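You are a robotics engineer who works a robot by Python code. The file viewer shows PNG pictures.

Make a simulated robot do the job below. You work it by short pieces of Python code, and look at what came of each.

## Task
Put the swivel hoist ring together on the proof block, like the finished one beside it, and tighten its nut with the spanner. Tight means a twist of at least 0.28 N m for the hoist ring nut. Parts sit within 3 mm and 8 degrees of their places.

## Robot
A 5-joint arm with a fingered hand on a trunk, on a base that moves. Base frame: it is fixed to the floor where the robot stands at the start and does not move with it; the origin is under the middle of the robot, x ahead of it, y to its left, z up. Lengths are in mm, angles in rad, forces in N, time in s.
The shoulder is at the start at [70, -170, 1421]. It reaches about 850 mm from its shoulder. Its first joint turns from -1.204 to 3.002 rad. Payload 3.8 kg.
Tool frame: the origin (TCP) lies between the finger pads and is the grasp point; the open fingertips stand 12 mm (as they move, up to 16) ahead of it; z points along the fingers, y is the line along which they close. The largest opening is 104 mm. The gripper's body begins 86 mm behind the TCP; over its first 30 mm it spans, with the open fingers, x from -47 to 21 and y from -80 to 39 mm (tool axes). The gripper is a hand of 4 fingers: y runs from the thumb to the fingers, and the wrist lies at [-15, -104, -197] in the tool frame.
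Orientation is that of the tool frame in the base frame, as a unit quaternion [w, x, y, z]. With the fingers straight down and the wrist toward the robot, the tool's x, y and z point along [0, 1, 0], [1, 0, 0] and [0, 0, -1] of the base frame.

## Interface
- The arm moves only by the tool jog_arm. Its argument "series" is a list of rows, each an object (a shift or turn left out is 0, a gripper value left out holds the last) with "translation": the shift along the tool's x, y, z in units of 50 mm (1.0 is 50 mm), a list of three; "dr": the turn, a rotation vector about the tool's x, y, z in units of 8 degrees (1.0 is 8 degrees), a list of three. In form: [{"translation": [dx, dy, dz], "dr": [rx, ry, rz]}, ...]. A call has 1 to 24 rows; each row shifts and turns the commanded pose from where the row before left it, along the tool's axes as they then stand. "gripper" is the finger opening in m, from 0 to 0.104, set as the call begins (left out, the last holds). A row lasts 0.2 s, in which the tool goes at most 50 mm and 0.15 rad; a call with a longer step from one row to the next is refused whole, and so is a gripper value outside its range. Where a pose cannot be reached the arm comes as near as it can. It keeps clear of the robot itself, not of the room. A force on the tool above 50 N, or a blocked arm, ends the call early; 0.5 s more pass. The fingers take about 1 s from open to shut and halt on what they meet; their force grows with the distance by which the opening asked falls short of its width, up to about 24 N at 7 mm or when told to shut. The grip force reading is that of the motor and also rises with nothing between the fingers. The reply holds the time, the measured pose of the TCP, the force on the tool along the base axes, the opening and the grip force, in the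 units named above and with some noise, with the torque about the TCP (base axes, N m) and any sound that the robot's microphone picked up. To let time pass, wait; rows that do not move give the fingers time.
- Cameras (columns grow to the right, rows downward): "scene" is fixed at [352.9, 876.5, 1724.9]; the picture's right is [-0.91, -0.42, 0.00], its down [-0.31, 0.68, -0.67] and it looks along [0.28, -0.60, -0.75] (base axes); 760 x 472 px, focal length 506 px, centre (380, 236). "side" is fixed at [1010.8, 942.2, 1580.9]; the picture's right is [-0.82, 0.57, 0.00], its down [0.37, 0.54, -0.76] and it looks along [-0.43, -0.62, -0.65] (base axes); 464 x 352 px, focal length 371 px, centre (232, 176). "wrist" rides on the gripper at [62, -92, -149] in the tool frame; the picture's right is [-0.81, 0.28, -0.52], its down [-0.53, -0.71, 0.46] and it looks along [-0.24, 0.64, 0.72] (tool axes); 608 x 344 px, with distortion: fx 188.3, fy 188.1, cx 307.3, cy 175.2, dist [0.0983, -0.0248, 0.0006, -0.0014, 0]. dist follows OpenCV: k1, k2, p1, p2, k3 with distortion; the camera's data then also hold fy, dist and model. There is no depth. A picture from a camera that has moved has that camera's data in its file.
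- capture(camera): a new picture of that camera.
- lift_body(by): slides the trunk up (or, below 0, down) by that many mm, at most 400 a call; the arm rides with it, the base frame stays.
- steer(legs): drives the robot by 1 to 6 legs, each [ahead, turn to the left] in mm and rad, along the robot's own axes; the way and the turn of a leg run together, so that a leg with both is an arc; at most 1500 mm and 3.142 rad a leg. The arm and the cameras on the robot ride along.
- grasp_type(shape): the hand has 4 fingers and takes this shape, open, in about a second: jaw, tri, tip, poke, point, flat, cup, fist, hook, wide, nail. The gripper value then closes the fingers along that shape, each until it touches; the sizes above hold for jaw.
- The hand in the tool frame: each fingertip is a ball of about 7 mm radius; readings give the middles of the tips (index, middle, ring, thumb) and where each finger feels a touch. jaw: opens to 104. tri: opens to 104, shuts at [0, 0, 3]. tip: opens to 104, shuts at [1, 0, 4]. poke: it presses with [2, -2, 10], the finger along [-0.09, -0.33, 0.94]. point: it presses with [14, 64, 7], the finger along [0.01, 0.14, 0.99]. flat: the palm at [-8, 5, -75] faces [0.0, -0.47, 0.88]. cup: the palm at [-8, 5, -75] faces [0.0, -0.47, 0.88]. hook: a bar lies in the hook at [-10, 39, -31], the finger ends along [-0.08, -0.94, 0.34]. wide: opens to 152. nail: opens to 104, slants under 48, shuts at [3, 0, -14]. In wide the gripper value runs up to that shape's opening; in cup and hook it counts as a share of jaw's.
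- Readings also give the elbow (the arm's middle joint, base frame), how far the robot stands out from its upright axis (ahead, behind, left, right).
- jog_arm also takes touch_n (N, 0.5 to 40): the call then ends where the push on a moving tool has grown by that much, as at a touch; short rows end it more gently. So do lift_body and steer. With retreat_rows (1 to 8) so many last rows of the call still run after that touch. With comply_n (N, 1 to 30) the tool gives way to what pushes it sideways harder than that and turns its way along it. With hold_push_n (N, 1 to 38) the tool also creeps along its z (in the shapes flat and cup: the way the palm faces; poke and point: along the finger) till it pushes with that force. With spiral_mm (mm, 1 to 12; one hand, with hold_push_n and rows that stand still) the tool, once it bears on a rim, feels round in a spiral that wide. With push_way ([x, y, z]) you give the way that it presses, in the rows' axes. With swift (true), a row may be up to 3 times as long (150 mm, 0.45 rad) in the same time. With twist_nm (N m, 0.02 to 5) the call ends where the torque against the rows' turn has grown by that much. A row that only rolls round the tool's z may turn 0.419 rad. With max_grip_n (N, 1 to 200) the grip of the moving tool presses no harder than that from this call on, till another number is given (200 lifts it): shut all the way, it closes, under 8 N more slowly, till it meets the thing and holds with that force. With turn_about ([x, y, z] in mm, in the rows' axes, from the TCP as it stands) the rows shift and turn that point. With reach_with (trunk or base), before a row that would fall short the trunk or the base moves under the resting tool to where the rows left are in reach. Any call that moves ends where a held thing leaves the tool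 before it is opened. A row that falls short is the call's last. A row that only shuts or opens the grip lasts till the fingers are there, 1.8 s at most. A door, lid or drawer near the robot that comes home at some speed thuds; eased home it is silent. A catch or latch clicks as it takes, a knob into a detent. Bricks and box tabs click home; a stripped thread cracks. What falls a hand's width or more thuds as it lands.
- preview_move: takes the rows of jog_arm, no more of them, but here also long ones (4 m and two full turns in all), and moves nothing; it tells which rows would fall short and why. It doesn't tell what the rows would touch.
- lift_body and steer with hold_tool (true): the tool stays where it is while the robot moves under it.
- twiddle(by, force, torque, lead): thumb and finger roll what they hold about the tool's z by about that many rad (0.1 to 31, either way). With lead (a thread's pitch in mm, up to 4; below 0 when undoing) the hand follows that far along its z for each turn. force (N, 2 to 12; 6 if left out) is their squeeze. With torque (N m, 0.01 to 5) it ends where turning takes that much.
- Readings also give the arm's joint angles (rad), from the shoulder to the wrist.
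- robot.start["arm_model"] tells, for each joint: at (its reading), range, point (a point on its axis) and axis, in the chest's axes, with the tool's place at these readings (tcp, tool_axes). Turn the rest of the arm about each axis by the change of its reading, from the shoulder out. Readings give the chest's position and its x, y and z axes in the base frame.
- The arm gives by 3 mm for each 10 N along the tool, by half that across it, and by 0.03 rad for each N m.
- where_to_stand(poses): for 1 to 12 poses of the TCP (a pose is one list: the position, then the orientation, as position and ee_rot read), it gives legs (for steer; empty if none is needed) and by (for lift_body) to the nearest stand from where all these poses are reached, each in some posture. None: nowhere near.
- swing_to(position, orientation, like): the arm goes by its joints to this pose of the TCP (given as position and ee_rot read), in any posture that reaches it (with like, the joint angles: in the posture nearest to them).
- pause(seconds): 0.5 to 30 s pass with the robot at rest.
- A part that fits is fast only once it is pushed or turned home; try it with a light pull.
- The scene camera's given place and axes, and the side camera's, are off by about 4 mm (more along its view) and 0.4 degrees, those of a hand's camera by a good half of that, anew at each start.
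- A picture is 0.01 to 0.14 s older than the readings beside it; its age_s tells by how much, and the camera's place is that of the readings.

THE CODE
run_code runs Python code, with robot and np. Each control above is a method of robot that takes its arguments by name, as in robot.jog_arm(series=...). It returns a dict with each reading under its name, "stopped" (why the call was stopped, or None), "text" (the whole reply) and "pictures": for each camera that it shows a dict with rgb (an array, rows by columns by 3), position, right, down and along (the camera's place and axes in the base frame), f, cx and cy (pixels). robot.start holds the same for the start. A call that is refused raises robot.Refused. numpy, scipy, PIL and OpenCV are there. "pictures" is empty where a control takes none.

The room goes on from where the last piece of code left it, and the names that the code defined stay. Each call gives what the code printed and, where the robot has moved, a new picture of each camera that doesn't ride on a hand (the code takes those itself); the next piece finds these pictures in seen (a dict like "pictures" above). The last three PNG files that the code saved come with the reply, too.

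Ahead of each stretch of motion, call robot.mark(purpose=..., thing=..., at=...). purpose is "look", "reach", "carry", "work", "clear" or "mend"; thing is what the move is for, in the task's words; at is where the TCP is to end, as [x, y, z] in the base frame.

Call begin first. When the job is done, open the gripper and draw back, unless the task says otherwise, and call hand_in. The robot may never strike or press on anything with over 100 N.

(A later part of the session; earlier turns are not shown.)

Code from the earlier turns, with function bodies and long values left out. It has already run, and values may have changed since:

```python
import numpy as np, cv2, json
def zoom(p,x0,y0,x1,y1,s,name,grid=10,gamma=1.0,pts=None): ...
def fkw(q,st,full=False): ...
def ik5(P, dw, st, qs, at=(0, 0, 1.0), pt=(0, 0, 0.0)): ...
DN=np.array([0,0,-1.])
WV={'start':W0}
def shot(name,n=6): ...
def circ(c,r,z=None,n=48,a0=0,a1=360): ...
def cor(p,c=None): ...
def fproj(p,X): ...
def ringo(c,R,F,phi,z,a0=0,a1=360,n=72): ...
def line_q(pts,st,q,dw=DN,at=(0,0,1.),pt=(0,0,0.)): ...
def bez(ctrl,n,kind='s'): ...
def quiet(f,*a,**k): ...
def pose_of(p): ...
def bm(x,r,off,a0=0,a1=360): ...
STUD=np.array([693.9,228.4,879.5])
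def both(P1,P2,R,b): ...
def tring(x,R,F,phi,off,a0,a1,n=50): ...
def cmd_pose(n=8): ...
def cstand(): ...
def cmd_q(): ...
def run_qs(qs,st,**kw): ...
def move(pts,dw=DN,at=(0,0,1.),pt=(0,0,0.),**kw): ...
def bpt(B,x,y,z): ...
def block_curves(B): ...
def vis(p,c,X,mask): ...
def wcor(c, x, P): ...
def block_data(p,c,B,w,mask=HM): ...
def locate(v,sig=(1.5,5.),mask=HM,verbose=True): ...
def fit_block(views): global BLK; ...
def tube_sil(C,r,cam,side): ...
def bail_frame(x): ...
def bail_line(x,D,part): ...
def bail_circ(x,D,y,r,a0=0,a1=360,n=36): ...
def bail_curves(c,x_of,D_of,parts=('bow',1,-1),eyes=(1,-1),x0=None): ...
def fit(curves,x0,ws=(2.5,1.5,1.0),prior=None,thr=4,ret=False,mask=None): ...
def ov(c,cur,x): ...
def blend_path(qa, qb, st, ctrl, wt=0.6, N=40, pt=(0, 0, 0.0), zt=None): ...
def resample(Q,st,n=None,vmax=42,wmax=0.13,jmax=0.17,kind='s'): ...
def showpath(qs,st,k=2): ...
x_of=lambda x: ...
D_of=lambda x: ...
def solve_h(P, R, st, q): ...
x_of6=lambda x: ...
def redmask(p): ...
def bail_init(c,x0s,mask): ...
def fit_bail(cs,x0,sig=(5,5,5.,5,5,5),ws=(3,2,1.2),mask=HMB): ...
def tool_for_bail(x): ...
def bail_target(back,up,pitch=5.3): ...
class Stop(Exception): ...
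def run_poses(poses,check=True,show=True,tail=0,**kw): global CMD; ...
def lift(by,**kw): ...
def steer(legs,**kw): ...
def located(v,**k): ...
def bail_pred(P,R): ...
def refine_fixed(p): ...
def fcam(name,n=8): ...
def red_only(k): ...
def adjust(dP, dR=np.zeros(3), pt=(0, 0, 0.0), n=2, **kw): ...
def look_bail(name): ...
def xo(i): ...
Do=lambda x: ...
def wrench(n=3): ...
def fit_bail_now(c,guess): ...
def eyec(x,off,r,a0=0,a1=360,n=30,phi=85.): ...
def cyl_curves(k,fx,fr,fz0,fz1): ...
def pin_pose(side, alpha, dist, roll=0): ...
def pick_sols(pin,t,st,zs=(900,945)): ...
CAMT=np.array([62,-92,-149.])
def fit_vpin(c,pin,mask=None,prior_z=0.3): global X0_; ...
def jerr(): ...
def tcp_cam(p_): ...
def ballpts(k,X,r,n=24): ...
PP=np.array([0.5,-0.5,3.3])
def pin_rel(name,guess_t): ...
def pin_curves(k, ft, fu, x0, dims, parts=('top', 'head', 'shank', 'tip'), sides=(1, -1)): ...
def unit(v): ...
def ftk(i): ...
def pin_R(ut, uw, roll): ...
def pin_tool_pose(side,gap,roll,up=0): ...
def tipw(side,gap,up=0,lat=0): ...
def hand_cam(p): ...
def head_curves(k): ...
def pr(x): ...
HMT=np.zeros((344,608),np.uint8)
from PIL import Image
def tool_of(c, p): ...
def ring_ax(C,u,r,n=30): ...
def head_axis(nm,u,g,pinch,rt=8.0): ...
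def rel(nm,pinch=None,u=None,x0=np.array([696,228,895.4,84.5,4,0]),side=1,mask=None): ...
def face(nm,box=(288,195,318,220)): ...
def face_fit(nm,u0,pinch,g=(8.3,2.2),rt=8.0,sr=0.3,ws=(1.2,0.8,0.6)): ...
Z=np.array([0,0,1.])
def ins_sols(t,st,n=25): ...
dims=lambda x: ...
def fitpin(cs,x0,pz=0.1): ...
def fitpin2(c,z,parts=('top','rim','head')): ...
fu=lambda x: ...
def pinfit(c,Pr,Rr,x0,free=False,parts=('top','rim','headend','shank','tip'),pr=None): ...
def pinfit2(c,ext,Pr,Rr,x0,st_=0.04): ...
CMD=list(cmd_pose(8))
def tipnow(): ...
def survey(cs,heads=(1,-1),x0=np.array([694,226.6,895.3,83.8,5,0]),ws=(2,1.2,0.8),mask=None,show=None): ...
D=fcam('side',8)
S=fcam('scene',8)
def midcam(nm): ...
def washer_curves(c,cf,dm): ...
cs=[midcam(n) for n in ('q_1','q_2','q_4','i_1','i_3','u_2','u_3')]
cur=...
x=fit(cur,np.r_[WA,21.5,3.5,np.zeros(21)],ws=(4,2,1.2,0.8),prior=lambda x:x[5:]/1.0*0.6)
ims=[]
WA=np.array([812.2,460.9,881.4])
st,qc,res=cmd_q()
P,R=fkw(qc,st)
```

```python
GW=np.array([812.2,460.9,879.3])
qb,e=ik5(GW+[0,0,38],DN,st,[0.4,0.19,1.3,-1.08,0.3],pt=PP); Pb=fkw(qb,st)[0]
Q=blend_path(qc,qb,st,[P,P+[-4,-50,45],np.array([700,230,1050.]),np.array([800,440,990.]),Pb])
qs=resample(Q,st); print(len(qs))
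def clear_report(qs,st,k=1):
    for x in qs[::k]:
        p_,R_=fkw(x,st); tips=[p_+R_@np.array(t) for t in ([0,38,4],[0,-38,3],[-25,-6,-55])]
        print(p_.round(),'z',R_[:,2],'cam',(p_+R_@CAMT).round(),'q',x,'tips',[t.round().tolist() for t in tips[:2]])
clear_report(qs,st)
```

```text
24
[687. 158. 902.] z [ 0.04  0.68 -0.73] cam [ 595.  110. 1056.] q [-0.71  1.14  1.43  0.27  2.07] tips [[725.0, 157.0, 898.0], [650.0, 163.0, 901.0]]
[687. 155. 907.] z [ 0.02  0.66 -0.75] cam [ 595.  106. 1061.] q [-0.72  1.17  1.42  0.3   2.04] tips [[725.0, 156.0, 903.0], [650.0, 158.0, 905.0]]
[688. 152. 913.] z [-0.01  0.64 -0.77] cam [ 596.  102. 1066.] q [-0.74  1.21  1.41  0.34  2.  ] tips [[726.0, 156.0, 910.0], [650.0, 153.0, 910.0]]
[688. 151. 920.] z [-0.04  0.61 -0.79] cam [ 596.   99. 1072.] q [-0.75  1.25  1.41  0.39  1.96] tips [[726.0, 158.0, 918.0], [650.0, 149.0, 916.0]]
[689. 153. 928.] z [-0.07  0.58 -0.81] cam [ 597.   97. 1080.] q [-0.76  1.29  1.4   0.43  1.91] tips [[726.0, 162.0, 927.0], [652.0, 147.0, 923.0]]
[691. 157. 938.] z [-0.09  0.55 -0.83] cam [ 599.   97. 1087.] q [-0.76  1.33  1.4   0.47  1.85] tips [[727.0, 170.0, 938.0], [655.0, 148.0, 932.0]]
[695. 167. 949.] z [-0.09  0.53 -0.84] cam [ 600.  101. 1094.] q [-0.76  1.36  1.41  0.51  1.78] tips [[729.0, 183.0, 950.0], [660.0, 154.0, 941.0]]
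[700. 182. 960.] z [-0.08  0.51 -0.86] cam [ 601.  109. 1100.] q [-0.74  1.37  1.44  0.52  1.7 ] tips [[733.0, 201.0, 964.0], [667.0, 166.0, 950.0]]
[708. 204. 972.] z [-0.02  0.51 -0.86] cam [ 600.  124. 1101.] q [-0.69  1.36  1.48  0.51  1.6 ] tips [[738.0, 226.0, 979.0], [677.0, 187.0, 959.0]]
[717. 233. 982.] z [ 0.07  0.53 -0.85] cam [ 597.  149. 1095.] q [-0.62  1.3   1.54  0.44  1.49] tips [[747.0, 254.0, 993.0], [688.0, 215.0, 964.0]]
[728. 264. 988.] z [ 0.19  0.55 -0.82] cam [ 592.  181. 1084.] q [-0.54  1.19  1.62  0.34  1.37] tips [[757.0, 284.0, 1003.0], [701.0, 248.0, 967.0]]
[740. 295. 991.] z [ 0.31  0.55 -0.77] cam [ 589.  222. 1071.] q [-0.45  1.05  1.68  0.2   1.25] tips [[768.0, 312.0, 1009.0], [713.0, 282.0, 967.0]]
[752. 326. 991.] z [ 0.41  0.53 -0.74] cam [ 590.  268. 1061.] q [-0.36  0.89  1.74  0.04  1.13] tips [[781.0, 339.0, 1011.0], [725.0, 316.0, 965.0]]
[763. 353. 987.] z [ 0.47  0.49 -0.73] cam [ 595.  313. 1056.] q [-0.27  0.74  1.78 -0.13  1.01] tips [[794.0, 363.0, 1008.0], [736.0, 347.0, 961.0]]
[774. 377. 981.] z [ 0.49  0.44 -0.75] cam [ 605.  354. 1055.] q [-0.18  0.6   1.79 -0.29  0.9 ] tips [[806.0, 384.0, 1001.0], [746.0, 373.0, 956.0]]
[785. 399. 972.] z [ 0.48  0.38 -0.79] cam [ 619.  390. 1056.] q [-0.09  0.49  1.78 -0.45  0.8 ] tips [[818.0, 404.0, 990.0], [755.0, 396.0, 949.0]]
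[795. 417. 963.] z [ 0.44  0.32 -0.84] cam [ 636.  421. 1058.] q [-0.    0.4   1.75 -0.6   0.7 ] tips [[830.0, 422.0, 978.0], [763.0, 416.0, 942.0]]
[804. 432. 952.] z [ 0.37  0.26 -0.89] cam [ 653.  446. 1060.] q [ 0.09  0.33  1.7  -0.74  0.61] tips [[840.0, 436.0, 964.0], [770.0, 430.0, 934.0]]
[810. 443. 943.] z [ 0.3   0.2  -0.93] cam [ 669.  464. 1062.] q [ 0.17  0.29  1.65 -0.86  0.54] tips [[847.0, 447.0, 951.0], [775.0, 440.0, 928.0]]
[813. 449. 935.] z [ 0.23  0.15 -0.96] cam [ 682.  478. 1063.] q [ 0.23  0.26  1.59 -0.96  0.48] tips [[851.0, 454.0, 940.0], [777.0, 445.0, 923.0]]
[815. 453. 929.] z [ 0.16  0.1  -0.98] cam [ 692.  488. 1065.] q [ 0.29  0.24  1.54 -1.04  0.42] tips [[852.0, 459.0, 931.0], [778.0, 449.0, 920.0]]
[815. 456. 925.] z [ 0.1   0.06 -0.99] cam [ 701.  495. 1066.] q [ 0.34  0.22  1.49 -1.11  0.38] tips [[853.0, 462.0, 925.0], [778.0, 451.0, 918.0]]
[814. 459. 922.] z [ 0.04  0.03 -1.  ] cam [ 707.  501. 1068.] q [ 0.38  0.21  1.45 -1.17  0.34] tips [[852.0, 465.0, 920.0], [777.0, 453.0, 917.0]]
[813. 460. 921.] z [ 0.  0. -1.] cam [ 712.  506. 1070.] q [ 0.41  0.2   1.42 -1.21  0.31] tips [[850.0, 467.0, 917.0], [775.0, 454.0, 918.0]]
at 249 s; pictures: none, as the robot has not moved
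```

```python
Q=blend_path(qc,qb,st,[P,P+[-6,-70,15],np.array([695,215,1070.]),np.array([800,440,990.]),Pb])
qs=resample(Q,st,n=24); clear_report(qs[:11],st)
assert min(fkw(x,st)[0][2] for x in qs if 180<fkw(x,st)[0][1]<290)>955
robot.mark(purpose='reach',thing='washer',at=[float(x) for x in GW+[0,0,3.3]])
r=run_qs(qs,st,gripper=0.062)
p=shot('w_1',8); D=fcam('side',12); S=fcam('scene',12)
cA=cor(tcp_cam(p)); cB=cor(p); print('pic-tcp',cB['position']-cA['position'],'tcp-cmd',pose_of(p)[0]-CMD[0]); print(r['fingertips'])
Image.fromarray(zoom(p,200,130,380,290,6,None,gamma=0.7)).save('a.png')
```

```text
[689. 159. 898.] z [ 0.06  0.66 -0.75] cam [ 597.  118. 1054.] q [-0.71  1.14  1.46  0.19  2.08] tips [[727.0, 156.0, 893.0], [651.0, 166.0, 897.0]]
[690. 157. 897.] z [ 0.06  0.62 -0.79] cam [ 598.  125. 1055.] q [-0.72  1.16  1.5   0.13  2.06] tips [[728.0, 154.0, 893.0], [653.0, 163.0, 896.0]]
[692. 154. 896.] z [ 0.05  0.56 -0.83] cam [ 599.  133. 1056.] q [-0.74  1.19  1.53  0.06  2.04] tips [[730.0, 152.0, 892.0], [654.0, 161.0, 895.0]]
[693. 152. 896.] z [ 0.05  0.5  -0.87] cam [ 600.  142. 1057.] q [-0.76  1.22  1.57 -0.03  2.01] tips [[731.0, 150.0, 893.0], [655.0, 158.0, 894.0]]
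[694. 150. 897.] z [ 0.05  0.42 -0.9 ] cam [ 600.  152. 1058.] q [-0.78  1.26  1.62 -0.12  1.98] tips [[732.0, 148.0, 894.0], [656.0, 155.0, 894.0]]
[695. 149. 900.] z [ 0.06  0.34 -0.94] cam [ 599.  164. 1058.] q [-0.8   1.29  1.68 -0.23  1.95] tips [[733.0, 147.0, 897.0], [657.0, 153.0, 896.0]]
[696. 149. 904.] z [ 0.07  0.25 -0.97] cam [ 598.  178. 1059.] q [-0.81  1.33  1.74 -0.35  1.91] tips [[734.0, 147.0, 902.0], [658.0, 152.0, 899.0]]
[697. 150. 911.] z [ 0.08  0.15 -0.98] cam [ 595.  194. 1061.] q [-0.81  1.35  1.81 -0.49  1.86] tips [[735.0, 149.0, 910.0], [659.0, 152.0, 906.0]]
[698. 154. 922.] z [ 0.11  0.06 -0.99] cam [ 592.  210. 1064.] q [-0.8   1.37  1.88 -0.63  1.81] tips [[736.0, 153.0, 922.0], [660.0, 156.0, 915.0]]
[699. 162. 937.] z [ 0.15 -0.01 -0.99] cam [ 588.  229. 1070.] q [-0.77  1.36  1.96 -0.78  1.74] tips [[737.0, 161.0, 938.0], [662.0, 163.0, 928.0]]
[702. 178. 956.] z [ 0.19 -0.05 -0.98] cam [ 587.  252. 1081.] q [-0.69  1.3   2.04 -0.93  1.64] tips [[740.0, 176.0, 960.0], [665.0, 180.0, 946.0]]
t 255.0 P [811.4 462.4 920.5] yaw 9.8 z [0.003, 0.003, -1.0] F [-0.4, 0.0, -0.1] T [-0.04, 0.01, -0.01] grip 65.9/0.1 h 1365.1 stop None err [-1.38  1.91 -0.1 ] [0.003, -0.003, 0.001]
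   > joints allow a turn about the tool's z of: [0.0, 0.0]
pic-tcp [1.41 1.05 0.15] tcp-cmd [-1.38  1.91 -0.1 ]
[[0.6, 37.9, 4.0], [-7.9, -4.5, -47.6], [-25.1, -7.2, -55.1], [0.3, -39.9, 3.9]]
at 255 s; pictures: scene, side, a.png
```

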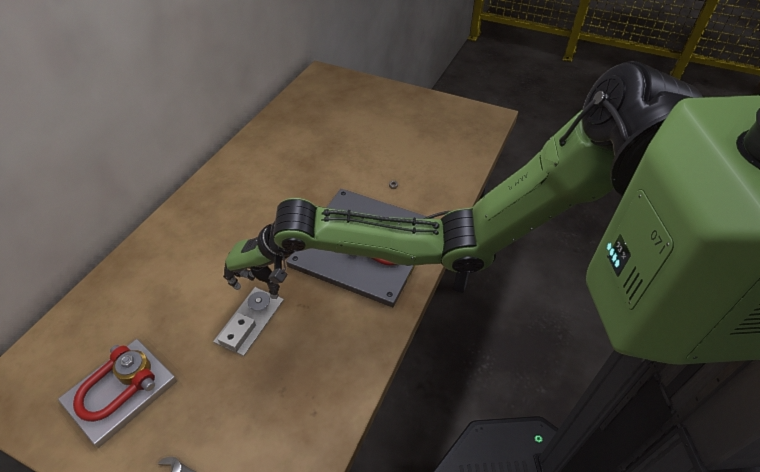

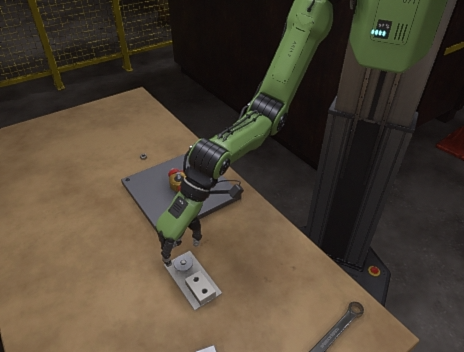

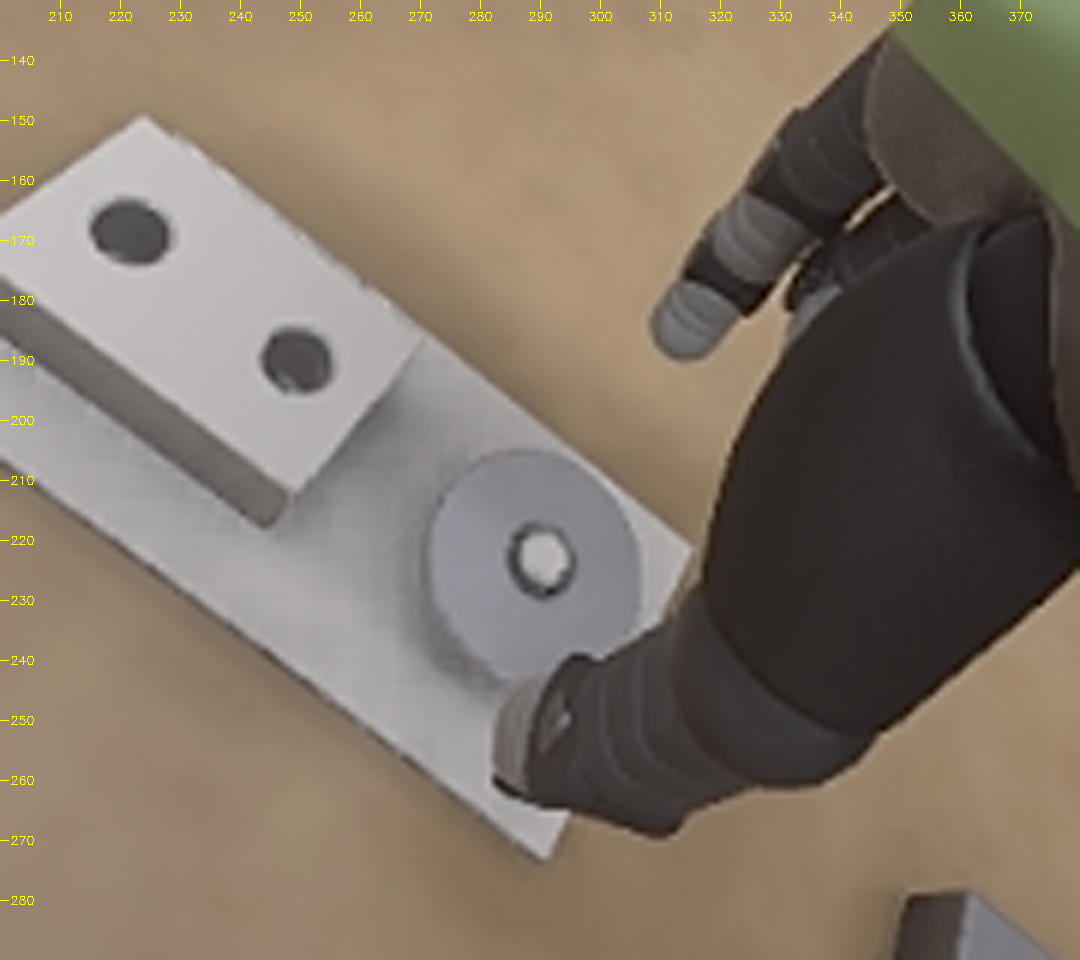

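```python
def washer_rel(nm,z=881.4,g=None,show='a.png',mask=None):
    p=WV[nm]; cA=cor(tcp_cam(p)); Pr,Rr=pose_of(p); g=WA if g is None else g
    cam=np.array(cA['position']); av=np.degrees(np.arctan2(cam[1]-g[1],cam[0]-g[0]))
    cur=[(cA,lambda x:circ([x[0],x[1],z-0.3],x[2],n=30,a0=av+95,a1=av+265)),(cA,lambda x:circ([x[0],x[1],z-3.9],x[2],n=20,a0=av-85,a1=av-20)),(cA,lambda x:circ([x[0],x[1],z],x[3],n=24))]
    x=fit(cur,[g[0],g[1],21.7,6.9],ws=(3,1.5,1),thr=3,mask=mask)
    t=Rr.T@(np.r_[x[:2],z]-Pr); print('washer top centre in tool',t,'world',x[:2])
    uv=fproj(cA,np.r_[x[:2],z][None])[0].astype(int)
    if show: Image.fromarray(zoom(cA,uv[0]-40,uv[1]-40,uv[0]+40,uv[1]+40,10,None,gamma=0.7,pts=ov(cA,cur,x))).save(show)
    return t,x
t,x=washer_rel('w_1')
Pr,Rr=pose_of(WV['w_1'])
st,qc,res=cmd_q(); P,R=fkw(qc,st)
dxy=(np.r_[x[:2],0]-(Pr+Rr@np.array([0.5,-0.8,3.6])))*[1,1,0]; print(dxy)
a0=P+R@PP; a1=a0+0.8*dxy; a1[2]=GW[2]+0.2
qs=line_q(bez([a0,np.r_[a1[:2],a1[2]+20],a1],5),st,qc,DN,(0,0,1.),PP)
r=run_qs(qs,st)
p=shot('w_2',8); D=fcam('side',12); S=fcam('scene',12)
cA=cor(tcp_cam(p)); cB=cor(p); print('pic-tcp',cB['position']-cA['position'],'tcp-cmd',pose_of(p)[0]-CMD[0]); print(r['fingertips'])
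t,x=washer_rel('w_2')
Pr,Rr=pose_of(p); ft=np.array(r['fingertips']); ims=[]
for k in (S,D):
    uv=fproj(k,WA[None])[0].astype(int)
    ims.append(zoom(k,uv[0]-25,uv[1]-25,uv[0]+25,uv[1]+25,14,None,gamma=0.7,pts=np.vstack([fproj(k,circ(Pr+Rr@f,7,n=16)) for f in ft[[0,3]]]+[fproj(k,circ(WA,21.7,n=36))])))
Image.fromarray(np.hstack(ims)).save('b.png')
```

```text
fit [812.63 460.82  21.03   4.69] n 67 med 0.15
washer top centre in tool [-1.86  0.83 39.1 ] world [812.63 460.82]
[ 2.1  -1.94 -0.  ]
t 256.4 P [813.6 461.2 881.1] yaw 10.4 z [-0.0, 0.003, -1.0] F [-0.6, 0.6, 0.4] T [0.01, 0.01, -0.02] grip 65.9/0.0 h 1365.1 stop None err [-0.82  2.1  -1.7 ] [0.003, 0.0, 0.001]
   > joints allow a turn about the tool's z of: [0.0, 0.0]
pic-tcp [2.22 1.03 0.27] tcp-cmd [-0.82  2.1  -1.7 ]
[[0.6, 37.9, 4.0], [-7.9, -4.5, -47.6], [-25.1, -7.2, -55.1], [0.3, -39.9, 3.9]]
fit [811.24 460.84  20.95   4.73] n 56 med 0.13
washer top centre in tool [ 0.07 -2.38 -0.3 ] world [811.24 460.84]
at 256 s; pictures: scene, side, a.png, b.png
```

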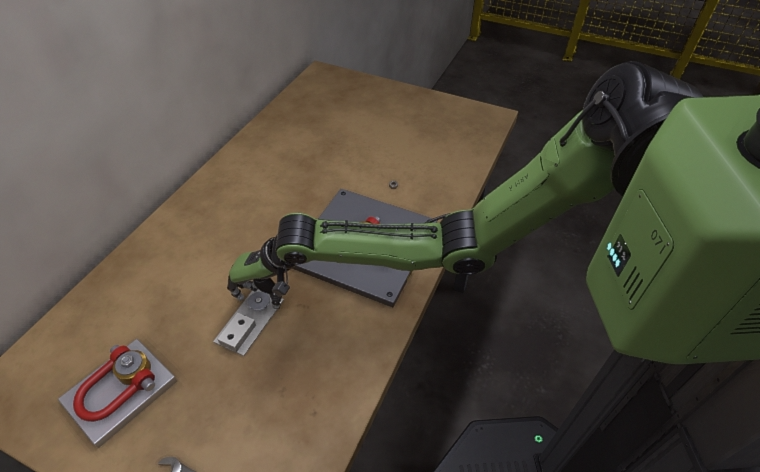

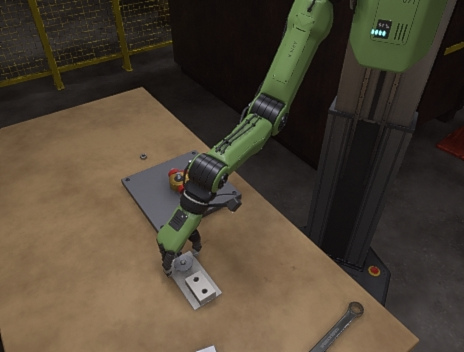

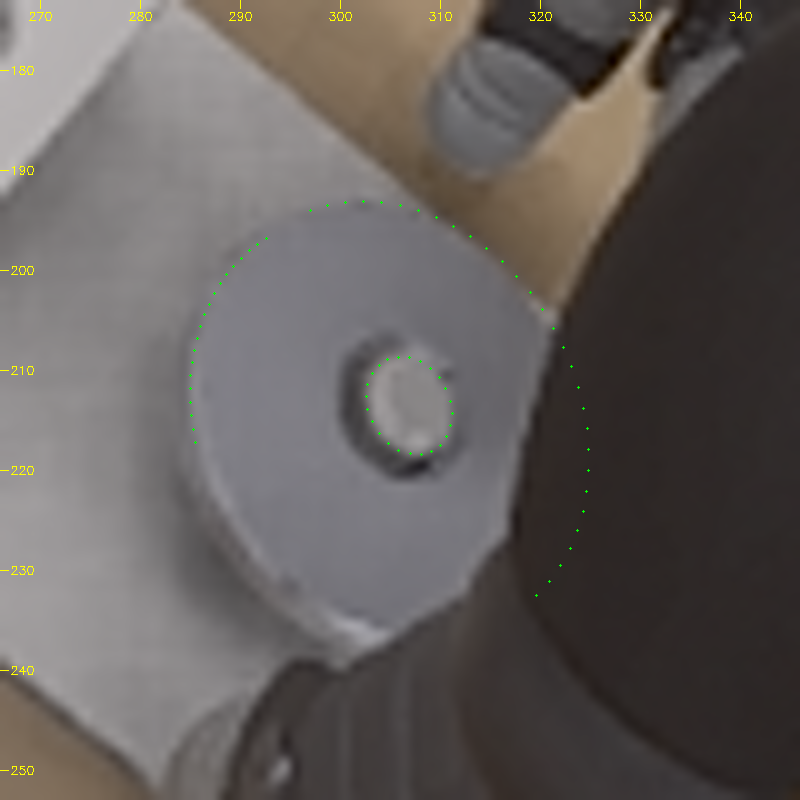

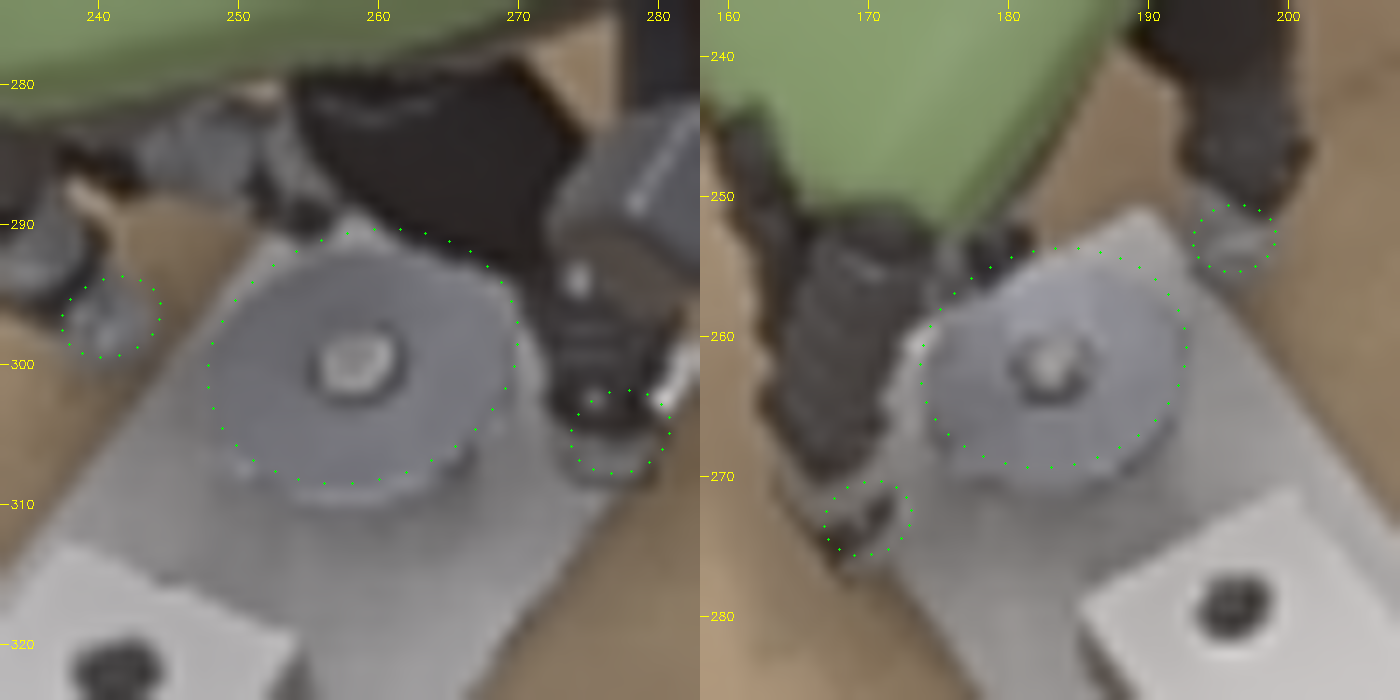

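```python
st,qc,res=cmd_q(); P,R=fkw(qc,st); a0=P+R@PP; a1=a0+1.1*Z-0.9*R[:,1]
qs=line_q([a1],st,qc,DN,(0,0,1.),PP)
r=run_qs(qs,st,gripper=0.0,max_grip_n=8,tail=6); print(r['fingertips'])
p=shot('w_3',8)
Image.fromarray(np.hstack([zoom(WV[n],265,170,345,255,9,None,gamma=0.7) for n in ('w_2','w_3')])).save('a.png')
```

```text
t 258.3 P [812.6 460.9 882.8] yaw 10.4 z [-0.0, 0.003, -1.0] F [1.1, 0.3, 1.1] T [-0.01, 0.0, -0.01] grip 36.2/7.7 h 1365.1 stop None err [-0.9   1.85 -1.08] [0.003, 0.0, 0.003]
   > mean force: [0.14, -0.17, -0.02]
   > touch: [[0.0, 18.3, 4.3], -, -, [-0.1, -24.8, 2.6]]
   > joints allow a turn about the tool's z of: [0.0, 0.0]
[[-0.3, 23.0, 4.4], [-9.1, -4.8, -50.8], [-24.5, -6.9, -59.1], [0.0, -29.4, 3.3]]
at 258 s; pictures: scene, side, a.png
```

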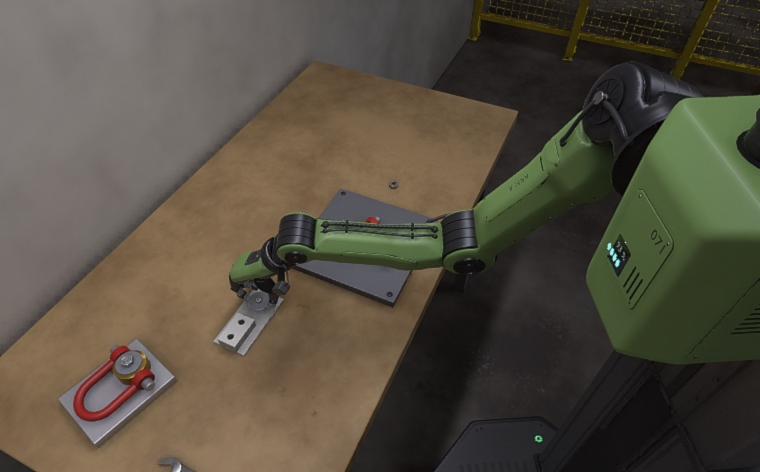

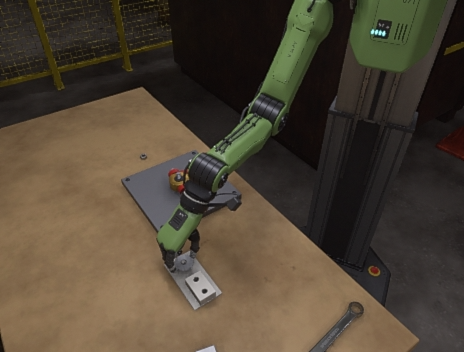

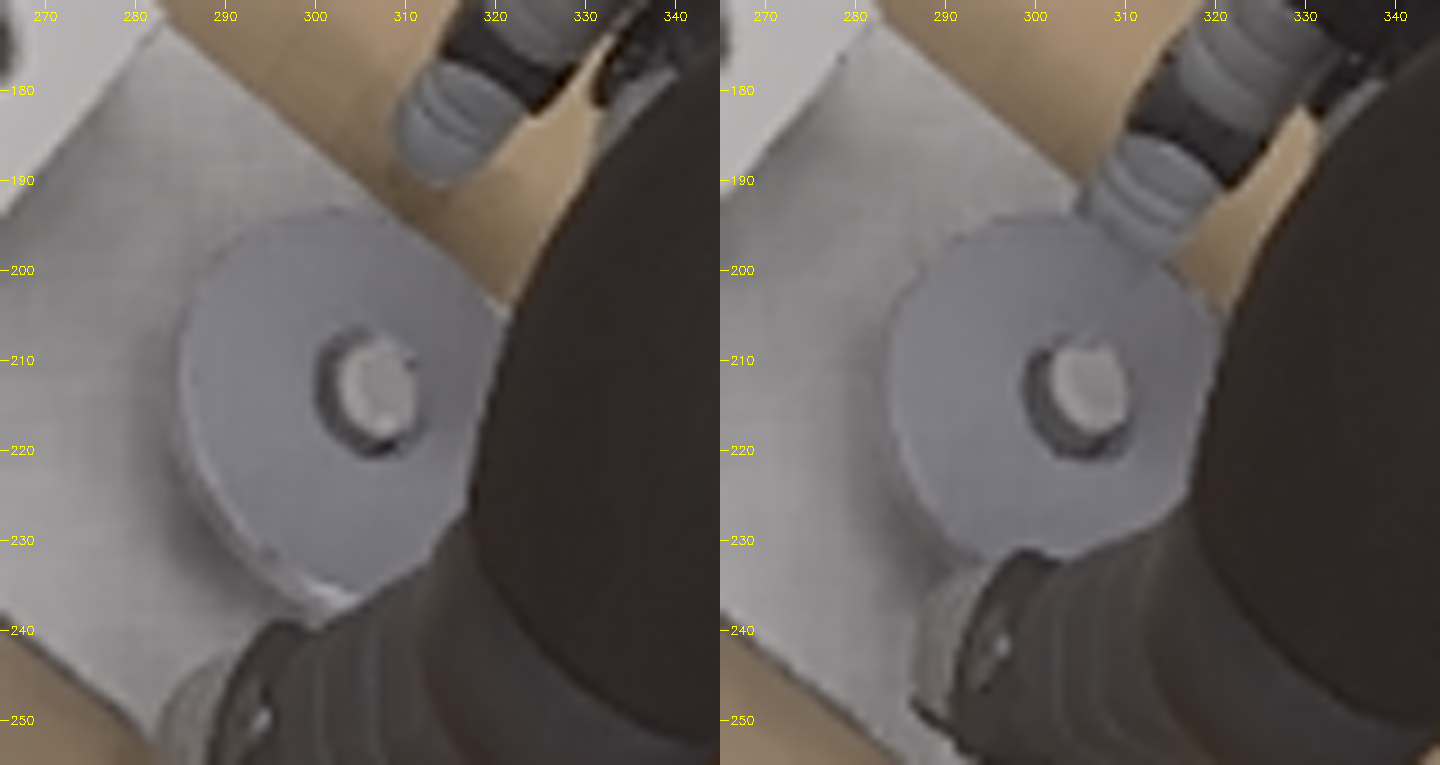

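```python
st,qc,res=cmd_q(); P,R=fkw(qc,st)
WT=np.array([0.3,-3.2,3.4])   # washer's middle in the tool
stF=np.r_[st[:2],np.radians(-2),st[3]]
qF,e=ik5(np.r_[STUD[:2],951],DN,stF,[0.23,0,1.75,-1.35,0],pt=WT); print(qF,e,STUD)
a0=P+R@WT; aF=fkw(qF,st)[0]+fkw(qF,st)[1]@WT
pts=[a0+z*Z for z in (1.5,5,10)]+bez([a0+10*Z,a0+60*Z,aF],7,'l')
pts=pts[:-1]+[pts[-2]+0.7*(pts[-1]-pts[-2]),pts[-1]]
qs=line_q(pts,st,qc,DN,(0,0,1.),WT); showpath(qs,st,2)
robot.mark(purpose='carry',thing='washer',at=[693.8,228.5,917.])
r=run_qs(qs,st)
assert r['touch'][0] is not None and r['touch'][3] is not None
p=shot('w_4',6)
r=steer([[0,np.radians(-2-np.degrees(st[2]))*1.005]])
p=shot('w_5',10); D=fcam('side',12); S=fcam('scene',12)
Image.fromarray(np.hstack([zoom(WV[n],245,170,345,275,7,None,gamma=0.7) for n in ('w_4','w_5')])).save('a.png')
```

```text
[ 0.27  0.    1.78 -1.4   0.  ] 2.4318255723284122e-08 [693.9 228.4 879.5]
  P [814. 459. 885.] z [ 0.  0. -1.] yaw 10 q [ 0.4   0.2   1.31 -1.09  0.31] elb [ 455.  306. 1071.]
  P [814. 459. 894.] z [ 0.  0. -1.] yaw 10 q [ 0.4   0.2   1.34 -1.12  0.31] elb [ 456.  305. 1071.]
  P [795. 473. 929.] z [ 0. -0. -1.] yaw 12 q [ 0.38  0.18  1.5  -1.26  0.28] elb [ 448.  309. 1067.]
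  P [761. 498. 945.] z [ 0. -0. -1.] yaw 18 q [ 0.34  0.12  1.64 -1.34  0.19] elb [ 428.  321. 1058.]
  P [726. 525. 952.] z [ 0. -0. -1.] yaw 25 q [ 0.3   0.04  1.74 -1.39  0.07] elb [ 404.  337. 1050.]
  P [708. 538. 954.] z [ 0.  0. -1.] yaw 29 q [ 0.27  0.    1.78 -1.4   0.  ] elb [ 392.  346. 1047.]
t 261.1 P [708.  541.1 952.3] yaw 29.1 z [-0.003, 0.002, -1.0] F [-0.4, -0.3, -1.2] T [0.0, 0.02, 0.03] grip 36.1/8.7 h 1365.1 stop None err [ 0.03  2.88 -2.1 ] [0.002, 0.003, 0.005]
   > touch: [[-0.3, 18.1, 3.8], -, -, [-0.7, -24.2, 2.6]]
   > joints allow a turn about the tool's z of: [0.0, 0.0]
t 263.2 P [698.8 232.2 954.1] yaw -1.9 z [-0.004, 0.004, -1.0] F [-0.1, 1.0, -1.0] T [0.02, 0.02, -0.01] grip 36.0/7.7 h 1365.1 stop None err [ 1.77  1.65 -0.3 ] [0.004, 0.004, 0.001]
   > touch: [[0.2, 18.0, 3.7], -, -, [-0.3, -24.4, 3.0]]
   chest [144.0, 404.5, 1365.1] -1.8452088334333177
at 263 s; pictures: scene, side, a.png
```

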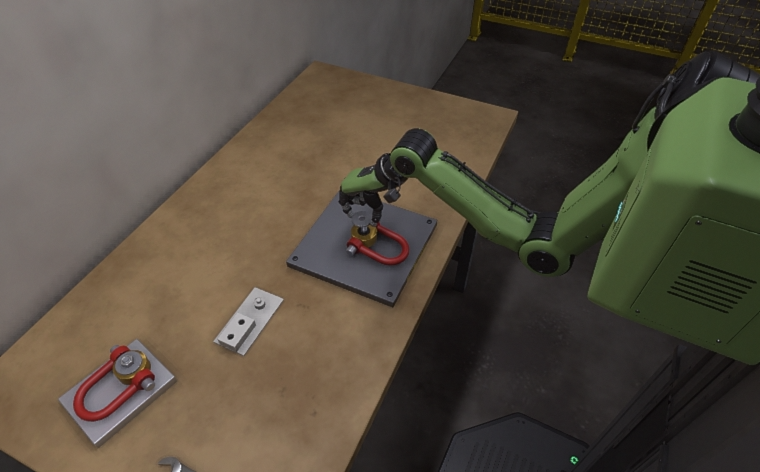

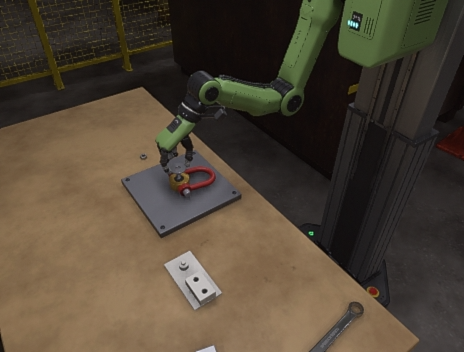

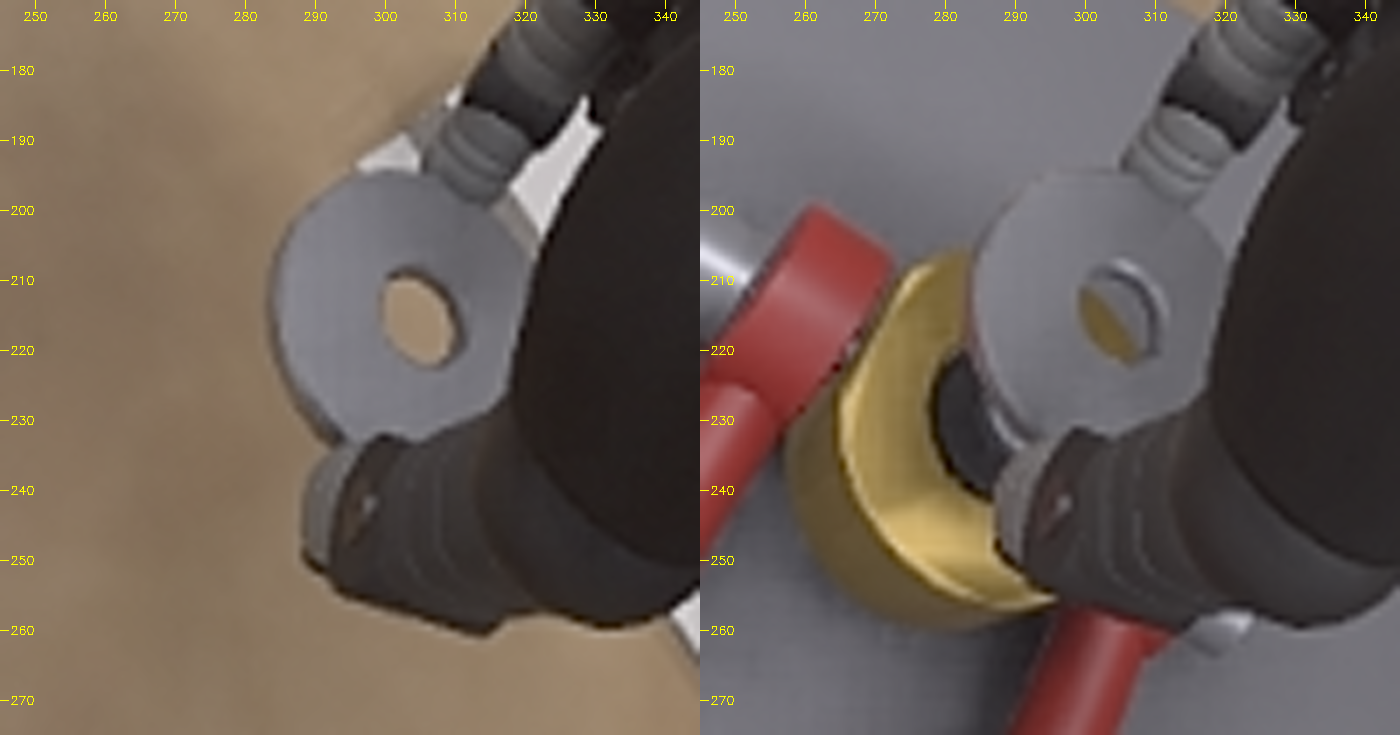

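```python
p=WV['w_5']; c=located('w_5',mask=HMT); Pt,Rt=tool_of(c,p); print('tool',Pt,'read',pose_of(p)[0])
def disc_curves(k,cf,nf,R,th,rh=None,c0=None,full=True):
    cam=np.array(k['position'])
    def arc(x,dz,r,a0,a1,n=24):
        n_=nf(x); v=cam-cf(x); e1=unit(v-(v@n_)*n_); e2=np.cross(n_,e1); a=np.radians(np.linspace(a0,a1,n))[:,None]
        return cf(x)+dz*n_+r*(np.cos(a)*e1+np.sin(a)*e2)
    cur=[(k,lambda x:arc(x,th/2-0.3,R(x),95,265,30)),(k,lambda x:arc(x,-th/2+0.3,R(x),-85,85,30))]
    if rh: cur+=[(k,lambda x:arc(x,th/2-0.5,rh(x),-65,65,12)),(k,lambda x:arc(x,-th/2+0.5,rh(x),115,245,12))]
    return cur
cf=lambda x:x[:3]; nf=lambda x:unit(np.array([x[3],x[4],1.]))
x0=np.r_[Pt+Rt@WT,0,0,21.4,6.6]; print(x0)
thumb=lambda cur:cur
cw=disc_curves(c,cf,nf,lambda x:x[5],4.2,lambda x:x[6])
cs=disc_curves(S,cf,nf,lambda x:x[5],4.2)+disc_curves(D,cf,nf,lambda x:x[5],4.2)
pr=lambda x:np.r_[x[3:5]/0.05*0.3,(x[2]-x0[2])/1.0*0.3]
xa=fit(cw,x0,ws=(2.5,1.2,0.8),thr=3,prior=pr); xs=fit(cs,x0,ws=(1.5,1,0.8),thr=3,prior=pr); xw=fit(cw+cs,x0,ws=(2,1.2,0.8),thr=3,prior=pr)
print('in tool',Rt.T@(xa[:3]-Pt),Rt.T@(xw[:3]-Pt))
cam=np.array(c['position']); av=np.degrees(np.arctan2(cam[1]-228.5,cam[0]-693.8))
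curB=[(c,lambda x:ringo(x[:2],27.8,25.8,86,883.3,av-50,av+70,30)),(c,lambda x:circ([x[0],x[1],907.3],14.2,n=20,a0=av-100,a1=av+20))]
xB=fit(curB,[693.8,228.5],ws=(2,1.2))
ims=[zoom(c,250,185,330,265,7,None,gamma=0.7,pts=np.vstack([ov(c,cw,xw),ov(c,curB,xB)]))]
for k in (S,D):
    uv=fproj(k,xw[None,:3])[0].astype(int); ims.append(zoom(k,uv[0]-16,uv[1]-15,uv[0]+16,uv[1]+25,14,None,gamma=0.7,pts=np.vstack([ov(k,cs,xw),fproj(k,circ([693.8,228.5,927.5],4.9,n=12))])))
Image.fromarray(np.hstack(ims)).save('a.png')
```

```text
w_5 shift [-2.22  0.87  0.39] turn [ 7.58 -2.24 -2.57] n [60, 35, 29, 0, 40, 0, 34, 0] med 0.12
tool [697.18 233.87 953.41] read [698.8 232.2 954.1]
[693.98 234.32 950.02   0.     0.    21.4    6.6 ]
fit [694.62 234.01 950.01   0.02  -0.01  20.84   7.44] n 62 med 0.14
fit [695.42 232.86 948.9   -0.01  -0.03  20.89   6.6 ] n 105 med 0.17
fit [695.15 233.58 949.14  -0.    -0.02  20.98   7.42] n 158 med 0.19
in tool [ 0.02 -2.55  3.4 ] [-0.41 -2.01  4.27]
fit [693.71 229.58] n 47 med 0.29
at 263 s; pictures: a.png
```

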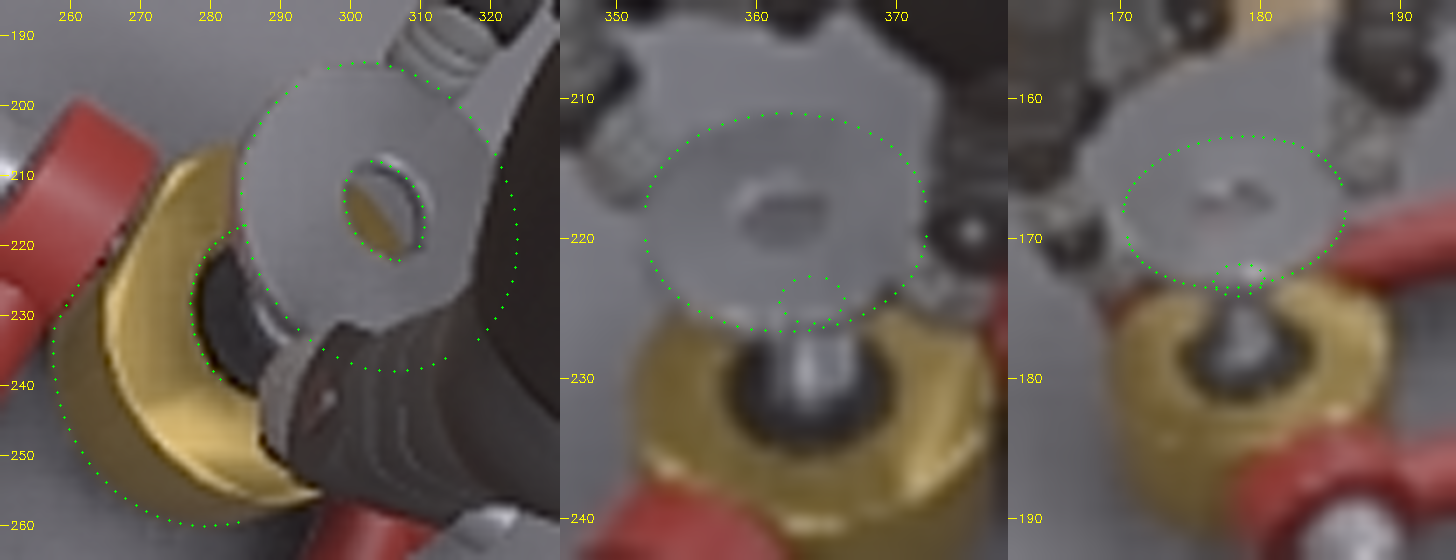

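```python
CMD=list(cmd_pose(8))
st,qc,res=cmd_q(); P,R=fkw(qc,st); a0=P+R@WT; print(res,a0)
d=np.array([693.8-695.1,228.7-233.4,0]); zo=a0[2]-949.3
pts=[a0+0.45*d-4*Z,a0+0.9*d-9*Z]+[np.r_[(a0+d)[:2],z+zo] for z in (935.5,931.5,928.5,925.5,922,918.5,916,914.3,913)]
qs=line_q(pts,st,qc,DN,(0,0,1.),WT)
r=run_qs(qs,st,touch_n=4.0)
p=shot('w_6',8)
Image.fromarray(zoom(p,255,170,345,270,9,None,gamma=0.7)).save('a.png')
```

```text
[ 0.    0.1   0.   -0.16  0.01 -0.1 ] [694.06 232.61 950.25]
t 266.1 P [697.8 226.8 920.9] yaw -2.6 z [0.0, 0.0, -1.0] F [1.6, 0.0, -0.7] T [0.02, -0.01, -0.02] grip 36.1/8.3 h 1365.1 stop stopped in row 11: the force on the tool changed by as much as was asked; the commanded pose now lies on the row's line, as far along as the tool got err [ 1.7  -0.64 -0.51] [-0.0, -0.0, -0.001]
   > touch: [[-0.9, 19.0, 4.4], -, -, [0.2, -23.9, 3.2]]
   > joints allow a turn about the tool's z of: [0.0, 0.0]
   > stopped in row 11: the force on the tool changed by as much as was asked; the commanded pose now lies on the row's line, as far along as the tool got
at 266 s; pictures: scene, side, a.png
```

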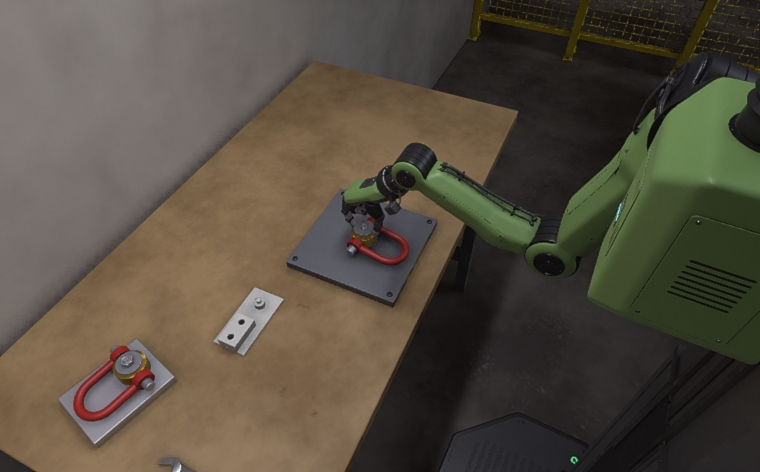

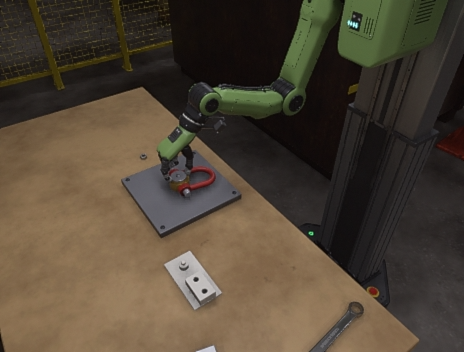

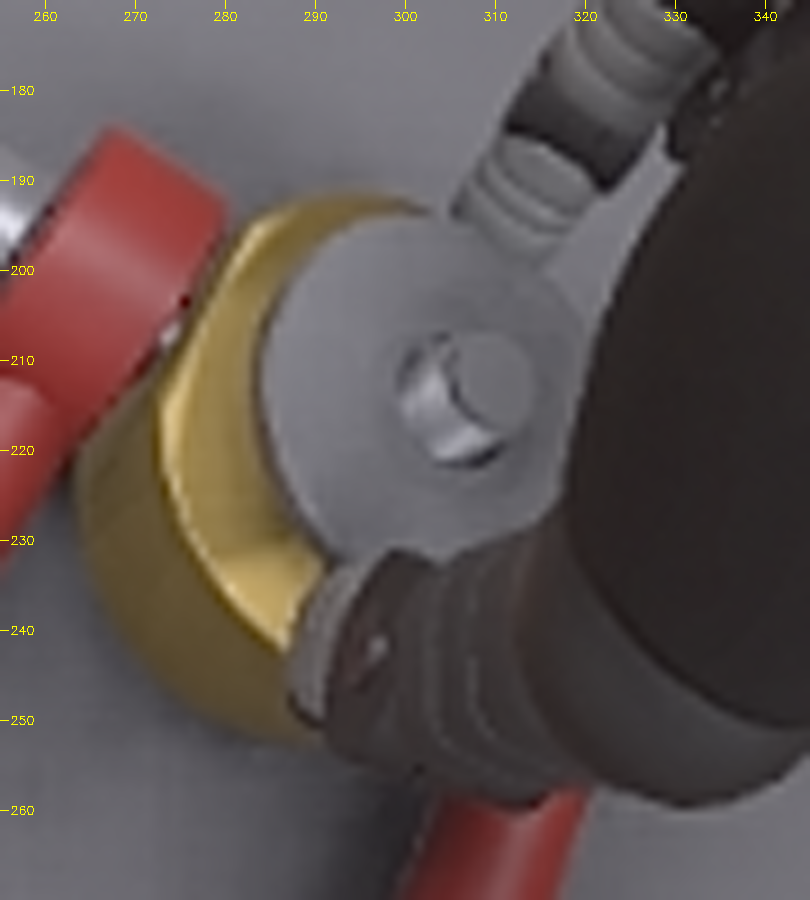

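```python
NUT=np.array([714.9,24.5,868.5]); got=[]
for nm,v in WV.items():
    if 'position' not in v or 'dist' not in v: continue
    c=cor(v); d=NUT-np.array(c['position'])
    if d@c['along']<0.45*np.linalg.norm(d): continue
    uv=fproj(c,NUT[None])[0]
    if 10<uv[0]<598 and 10<uv[1]<334 and np.linalg.norm(d)<420: print(nm,uv.round(),round(np.linalg.norm(d)),'elev %.0f'%np.degrees(np.arcsin(-d[2]/np.linalg.norm(d)))); got.append(nm)
ims=[]
for c in [cor(WV[n]) for n in got[-14:]]+[S,D]:
    uv=fproj(c,NUT[None])[0].astype(int); x0=int(np.clip(uv[0]-15,0,578)); y0=int(np.clip(uv[1]-15,0,314))
    ims.append(zoom(c,x0,y0,x0+30,y0+30,11,None,gamma=0.8,grid=0))
while len(ims)%4: ims.append(0*ims[0])
Image.fromarray(np.vstack([np.hstack(ims[i:i+4]) for i in range(0,len(ims),4)])).save('a.png'); print(got[-14:])
```

```text
t1 [254. 136.] 420 elev 47
b_hi [162. 239.] 324 elev 77
b_1 [163. 218.] 243 elev 73
b_2 [173. 184.] 183 elev 65
b_3 [173. 184.] 183 elev 65
g_1 [191. 131.] 256 elev 51
g_2 [209. 102.] 233 elev 44
g_3 [208. 102.] 233 elev 44
j_1 [427. 202.] 230 elev 54
j_2 [475. 209.] 241 elev 49
j_3 [478. 210.] 244 elev 49
j_4 [450. 207.] 236 elev 52
j_5 [460. 207.] 238 elev 50
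w_5 [392. 283.] 373 elev 38
w_6 [407. 277.] 352 elev 35
['b_hi', 'b_1', 'b_2', 'b_3', 'g_1', 'g_2', 'g_3', 'j_1', 'j_2', 'j_3', 'j_4', 'j_5', 'w_5', 'w_6']
at 266 s; pictures: a.png
```

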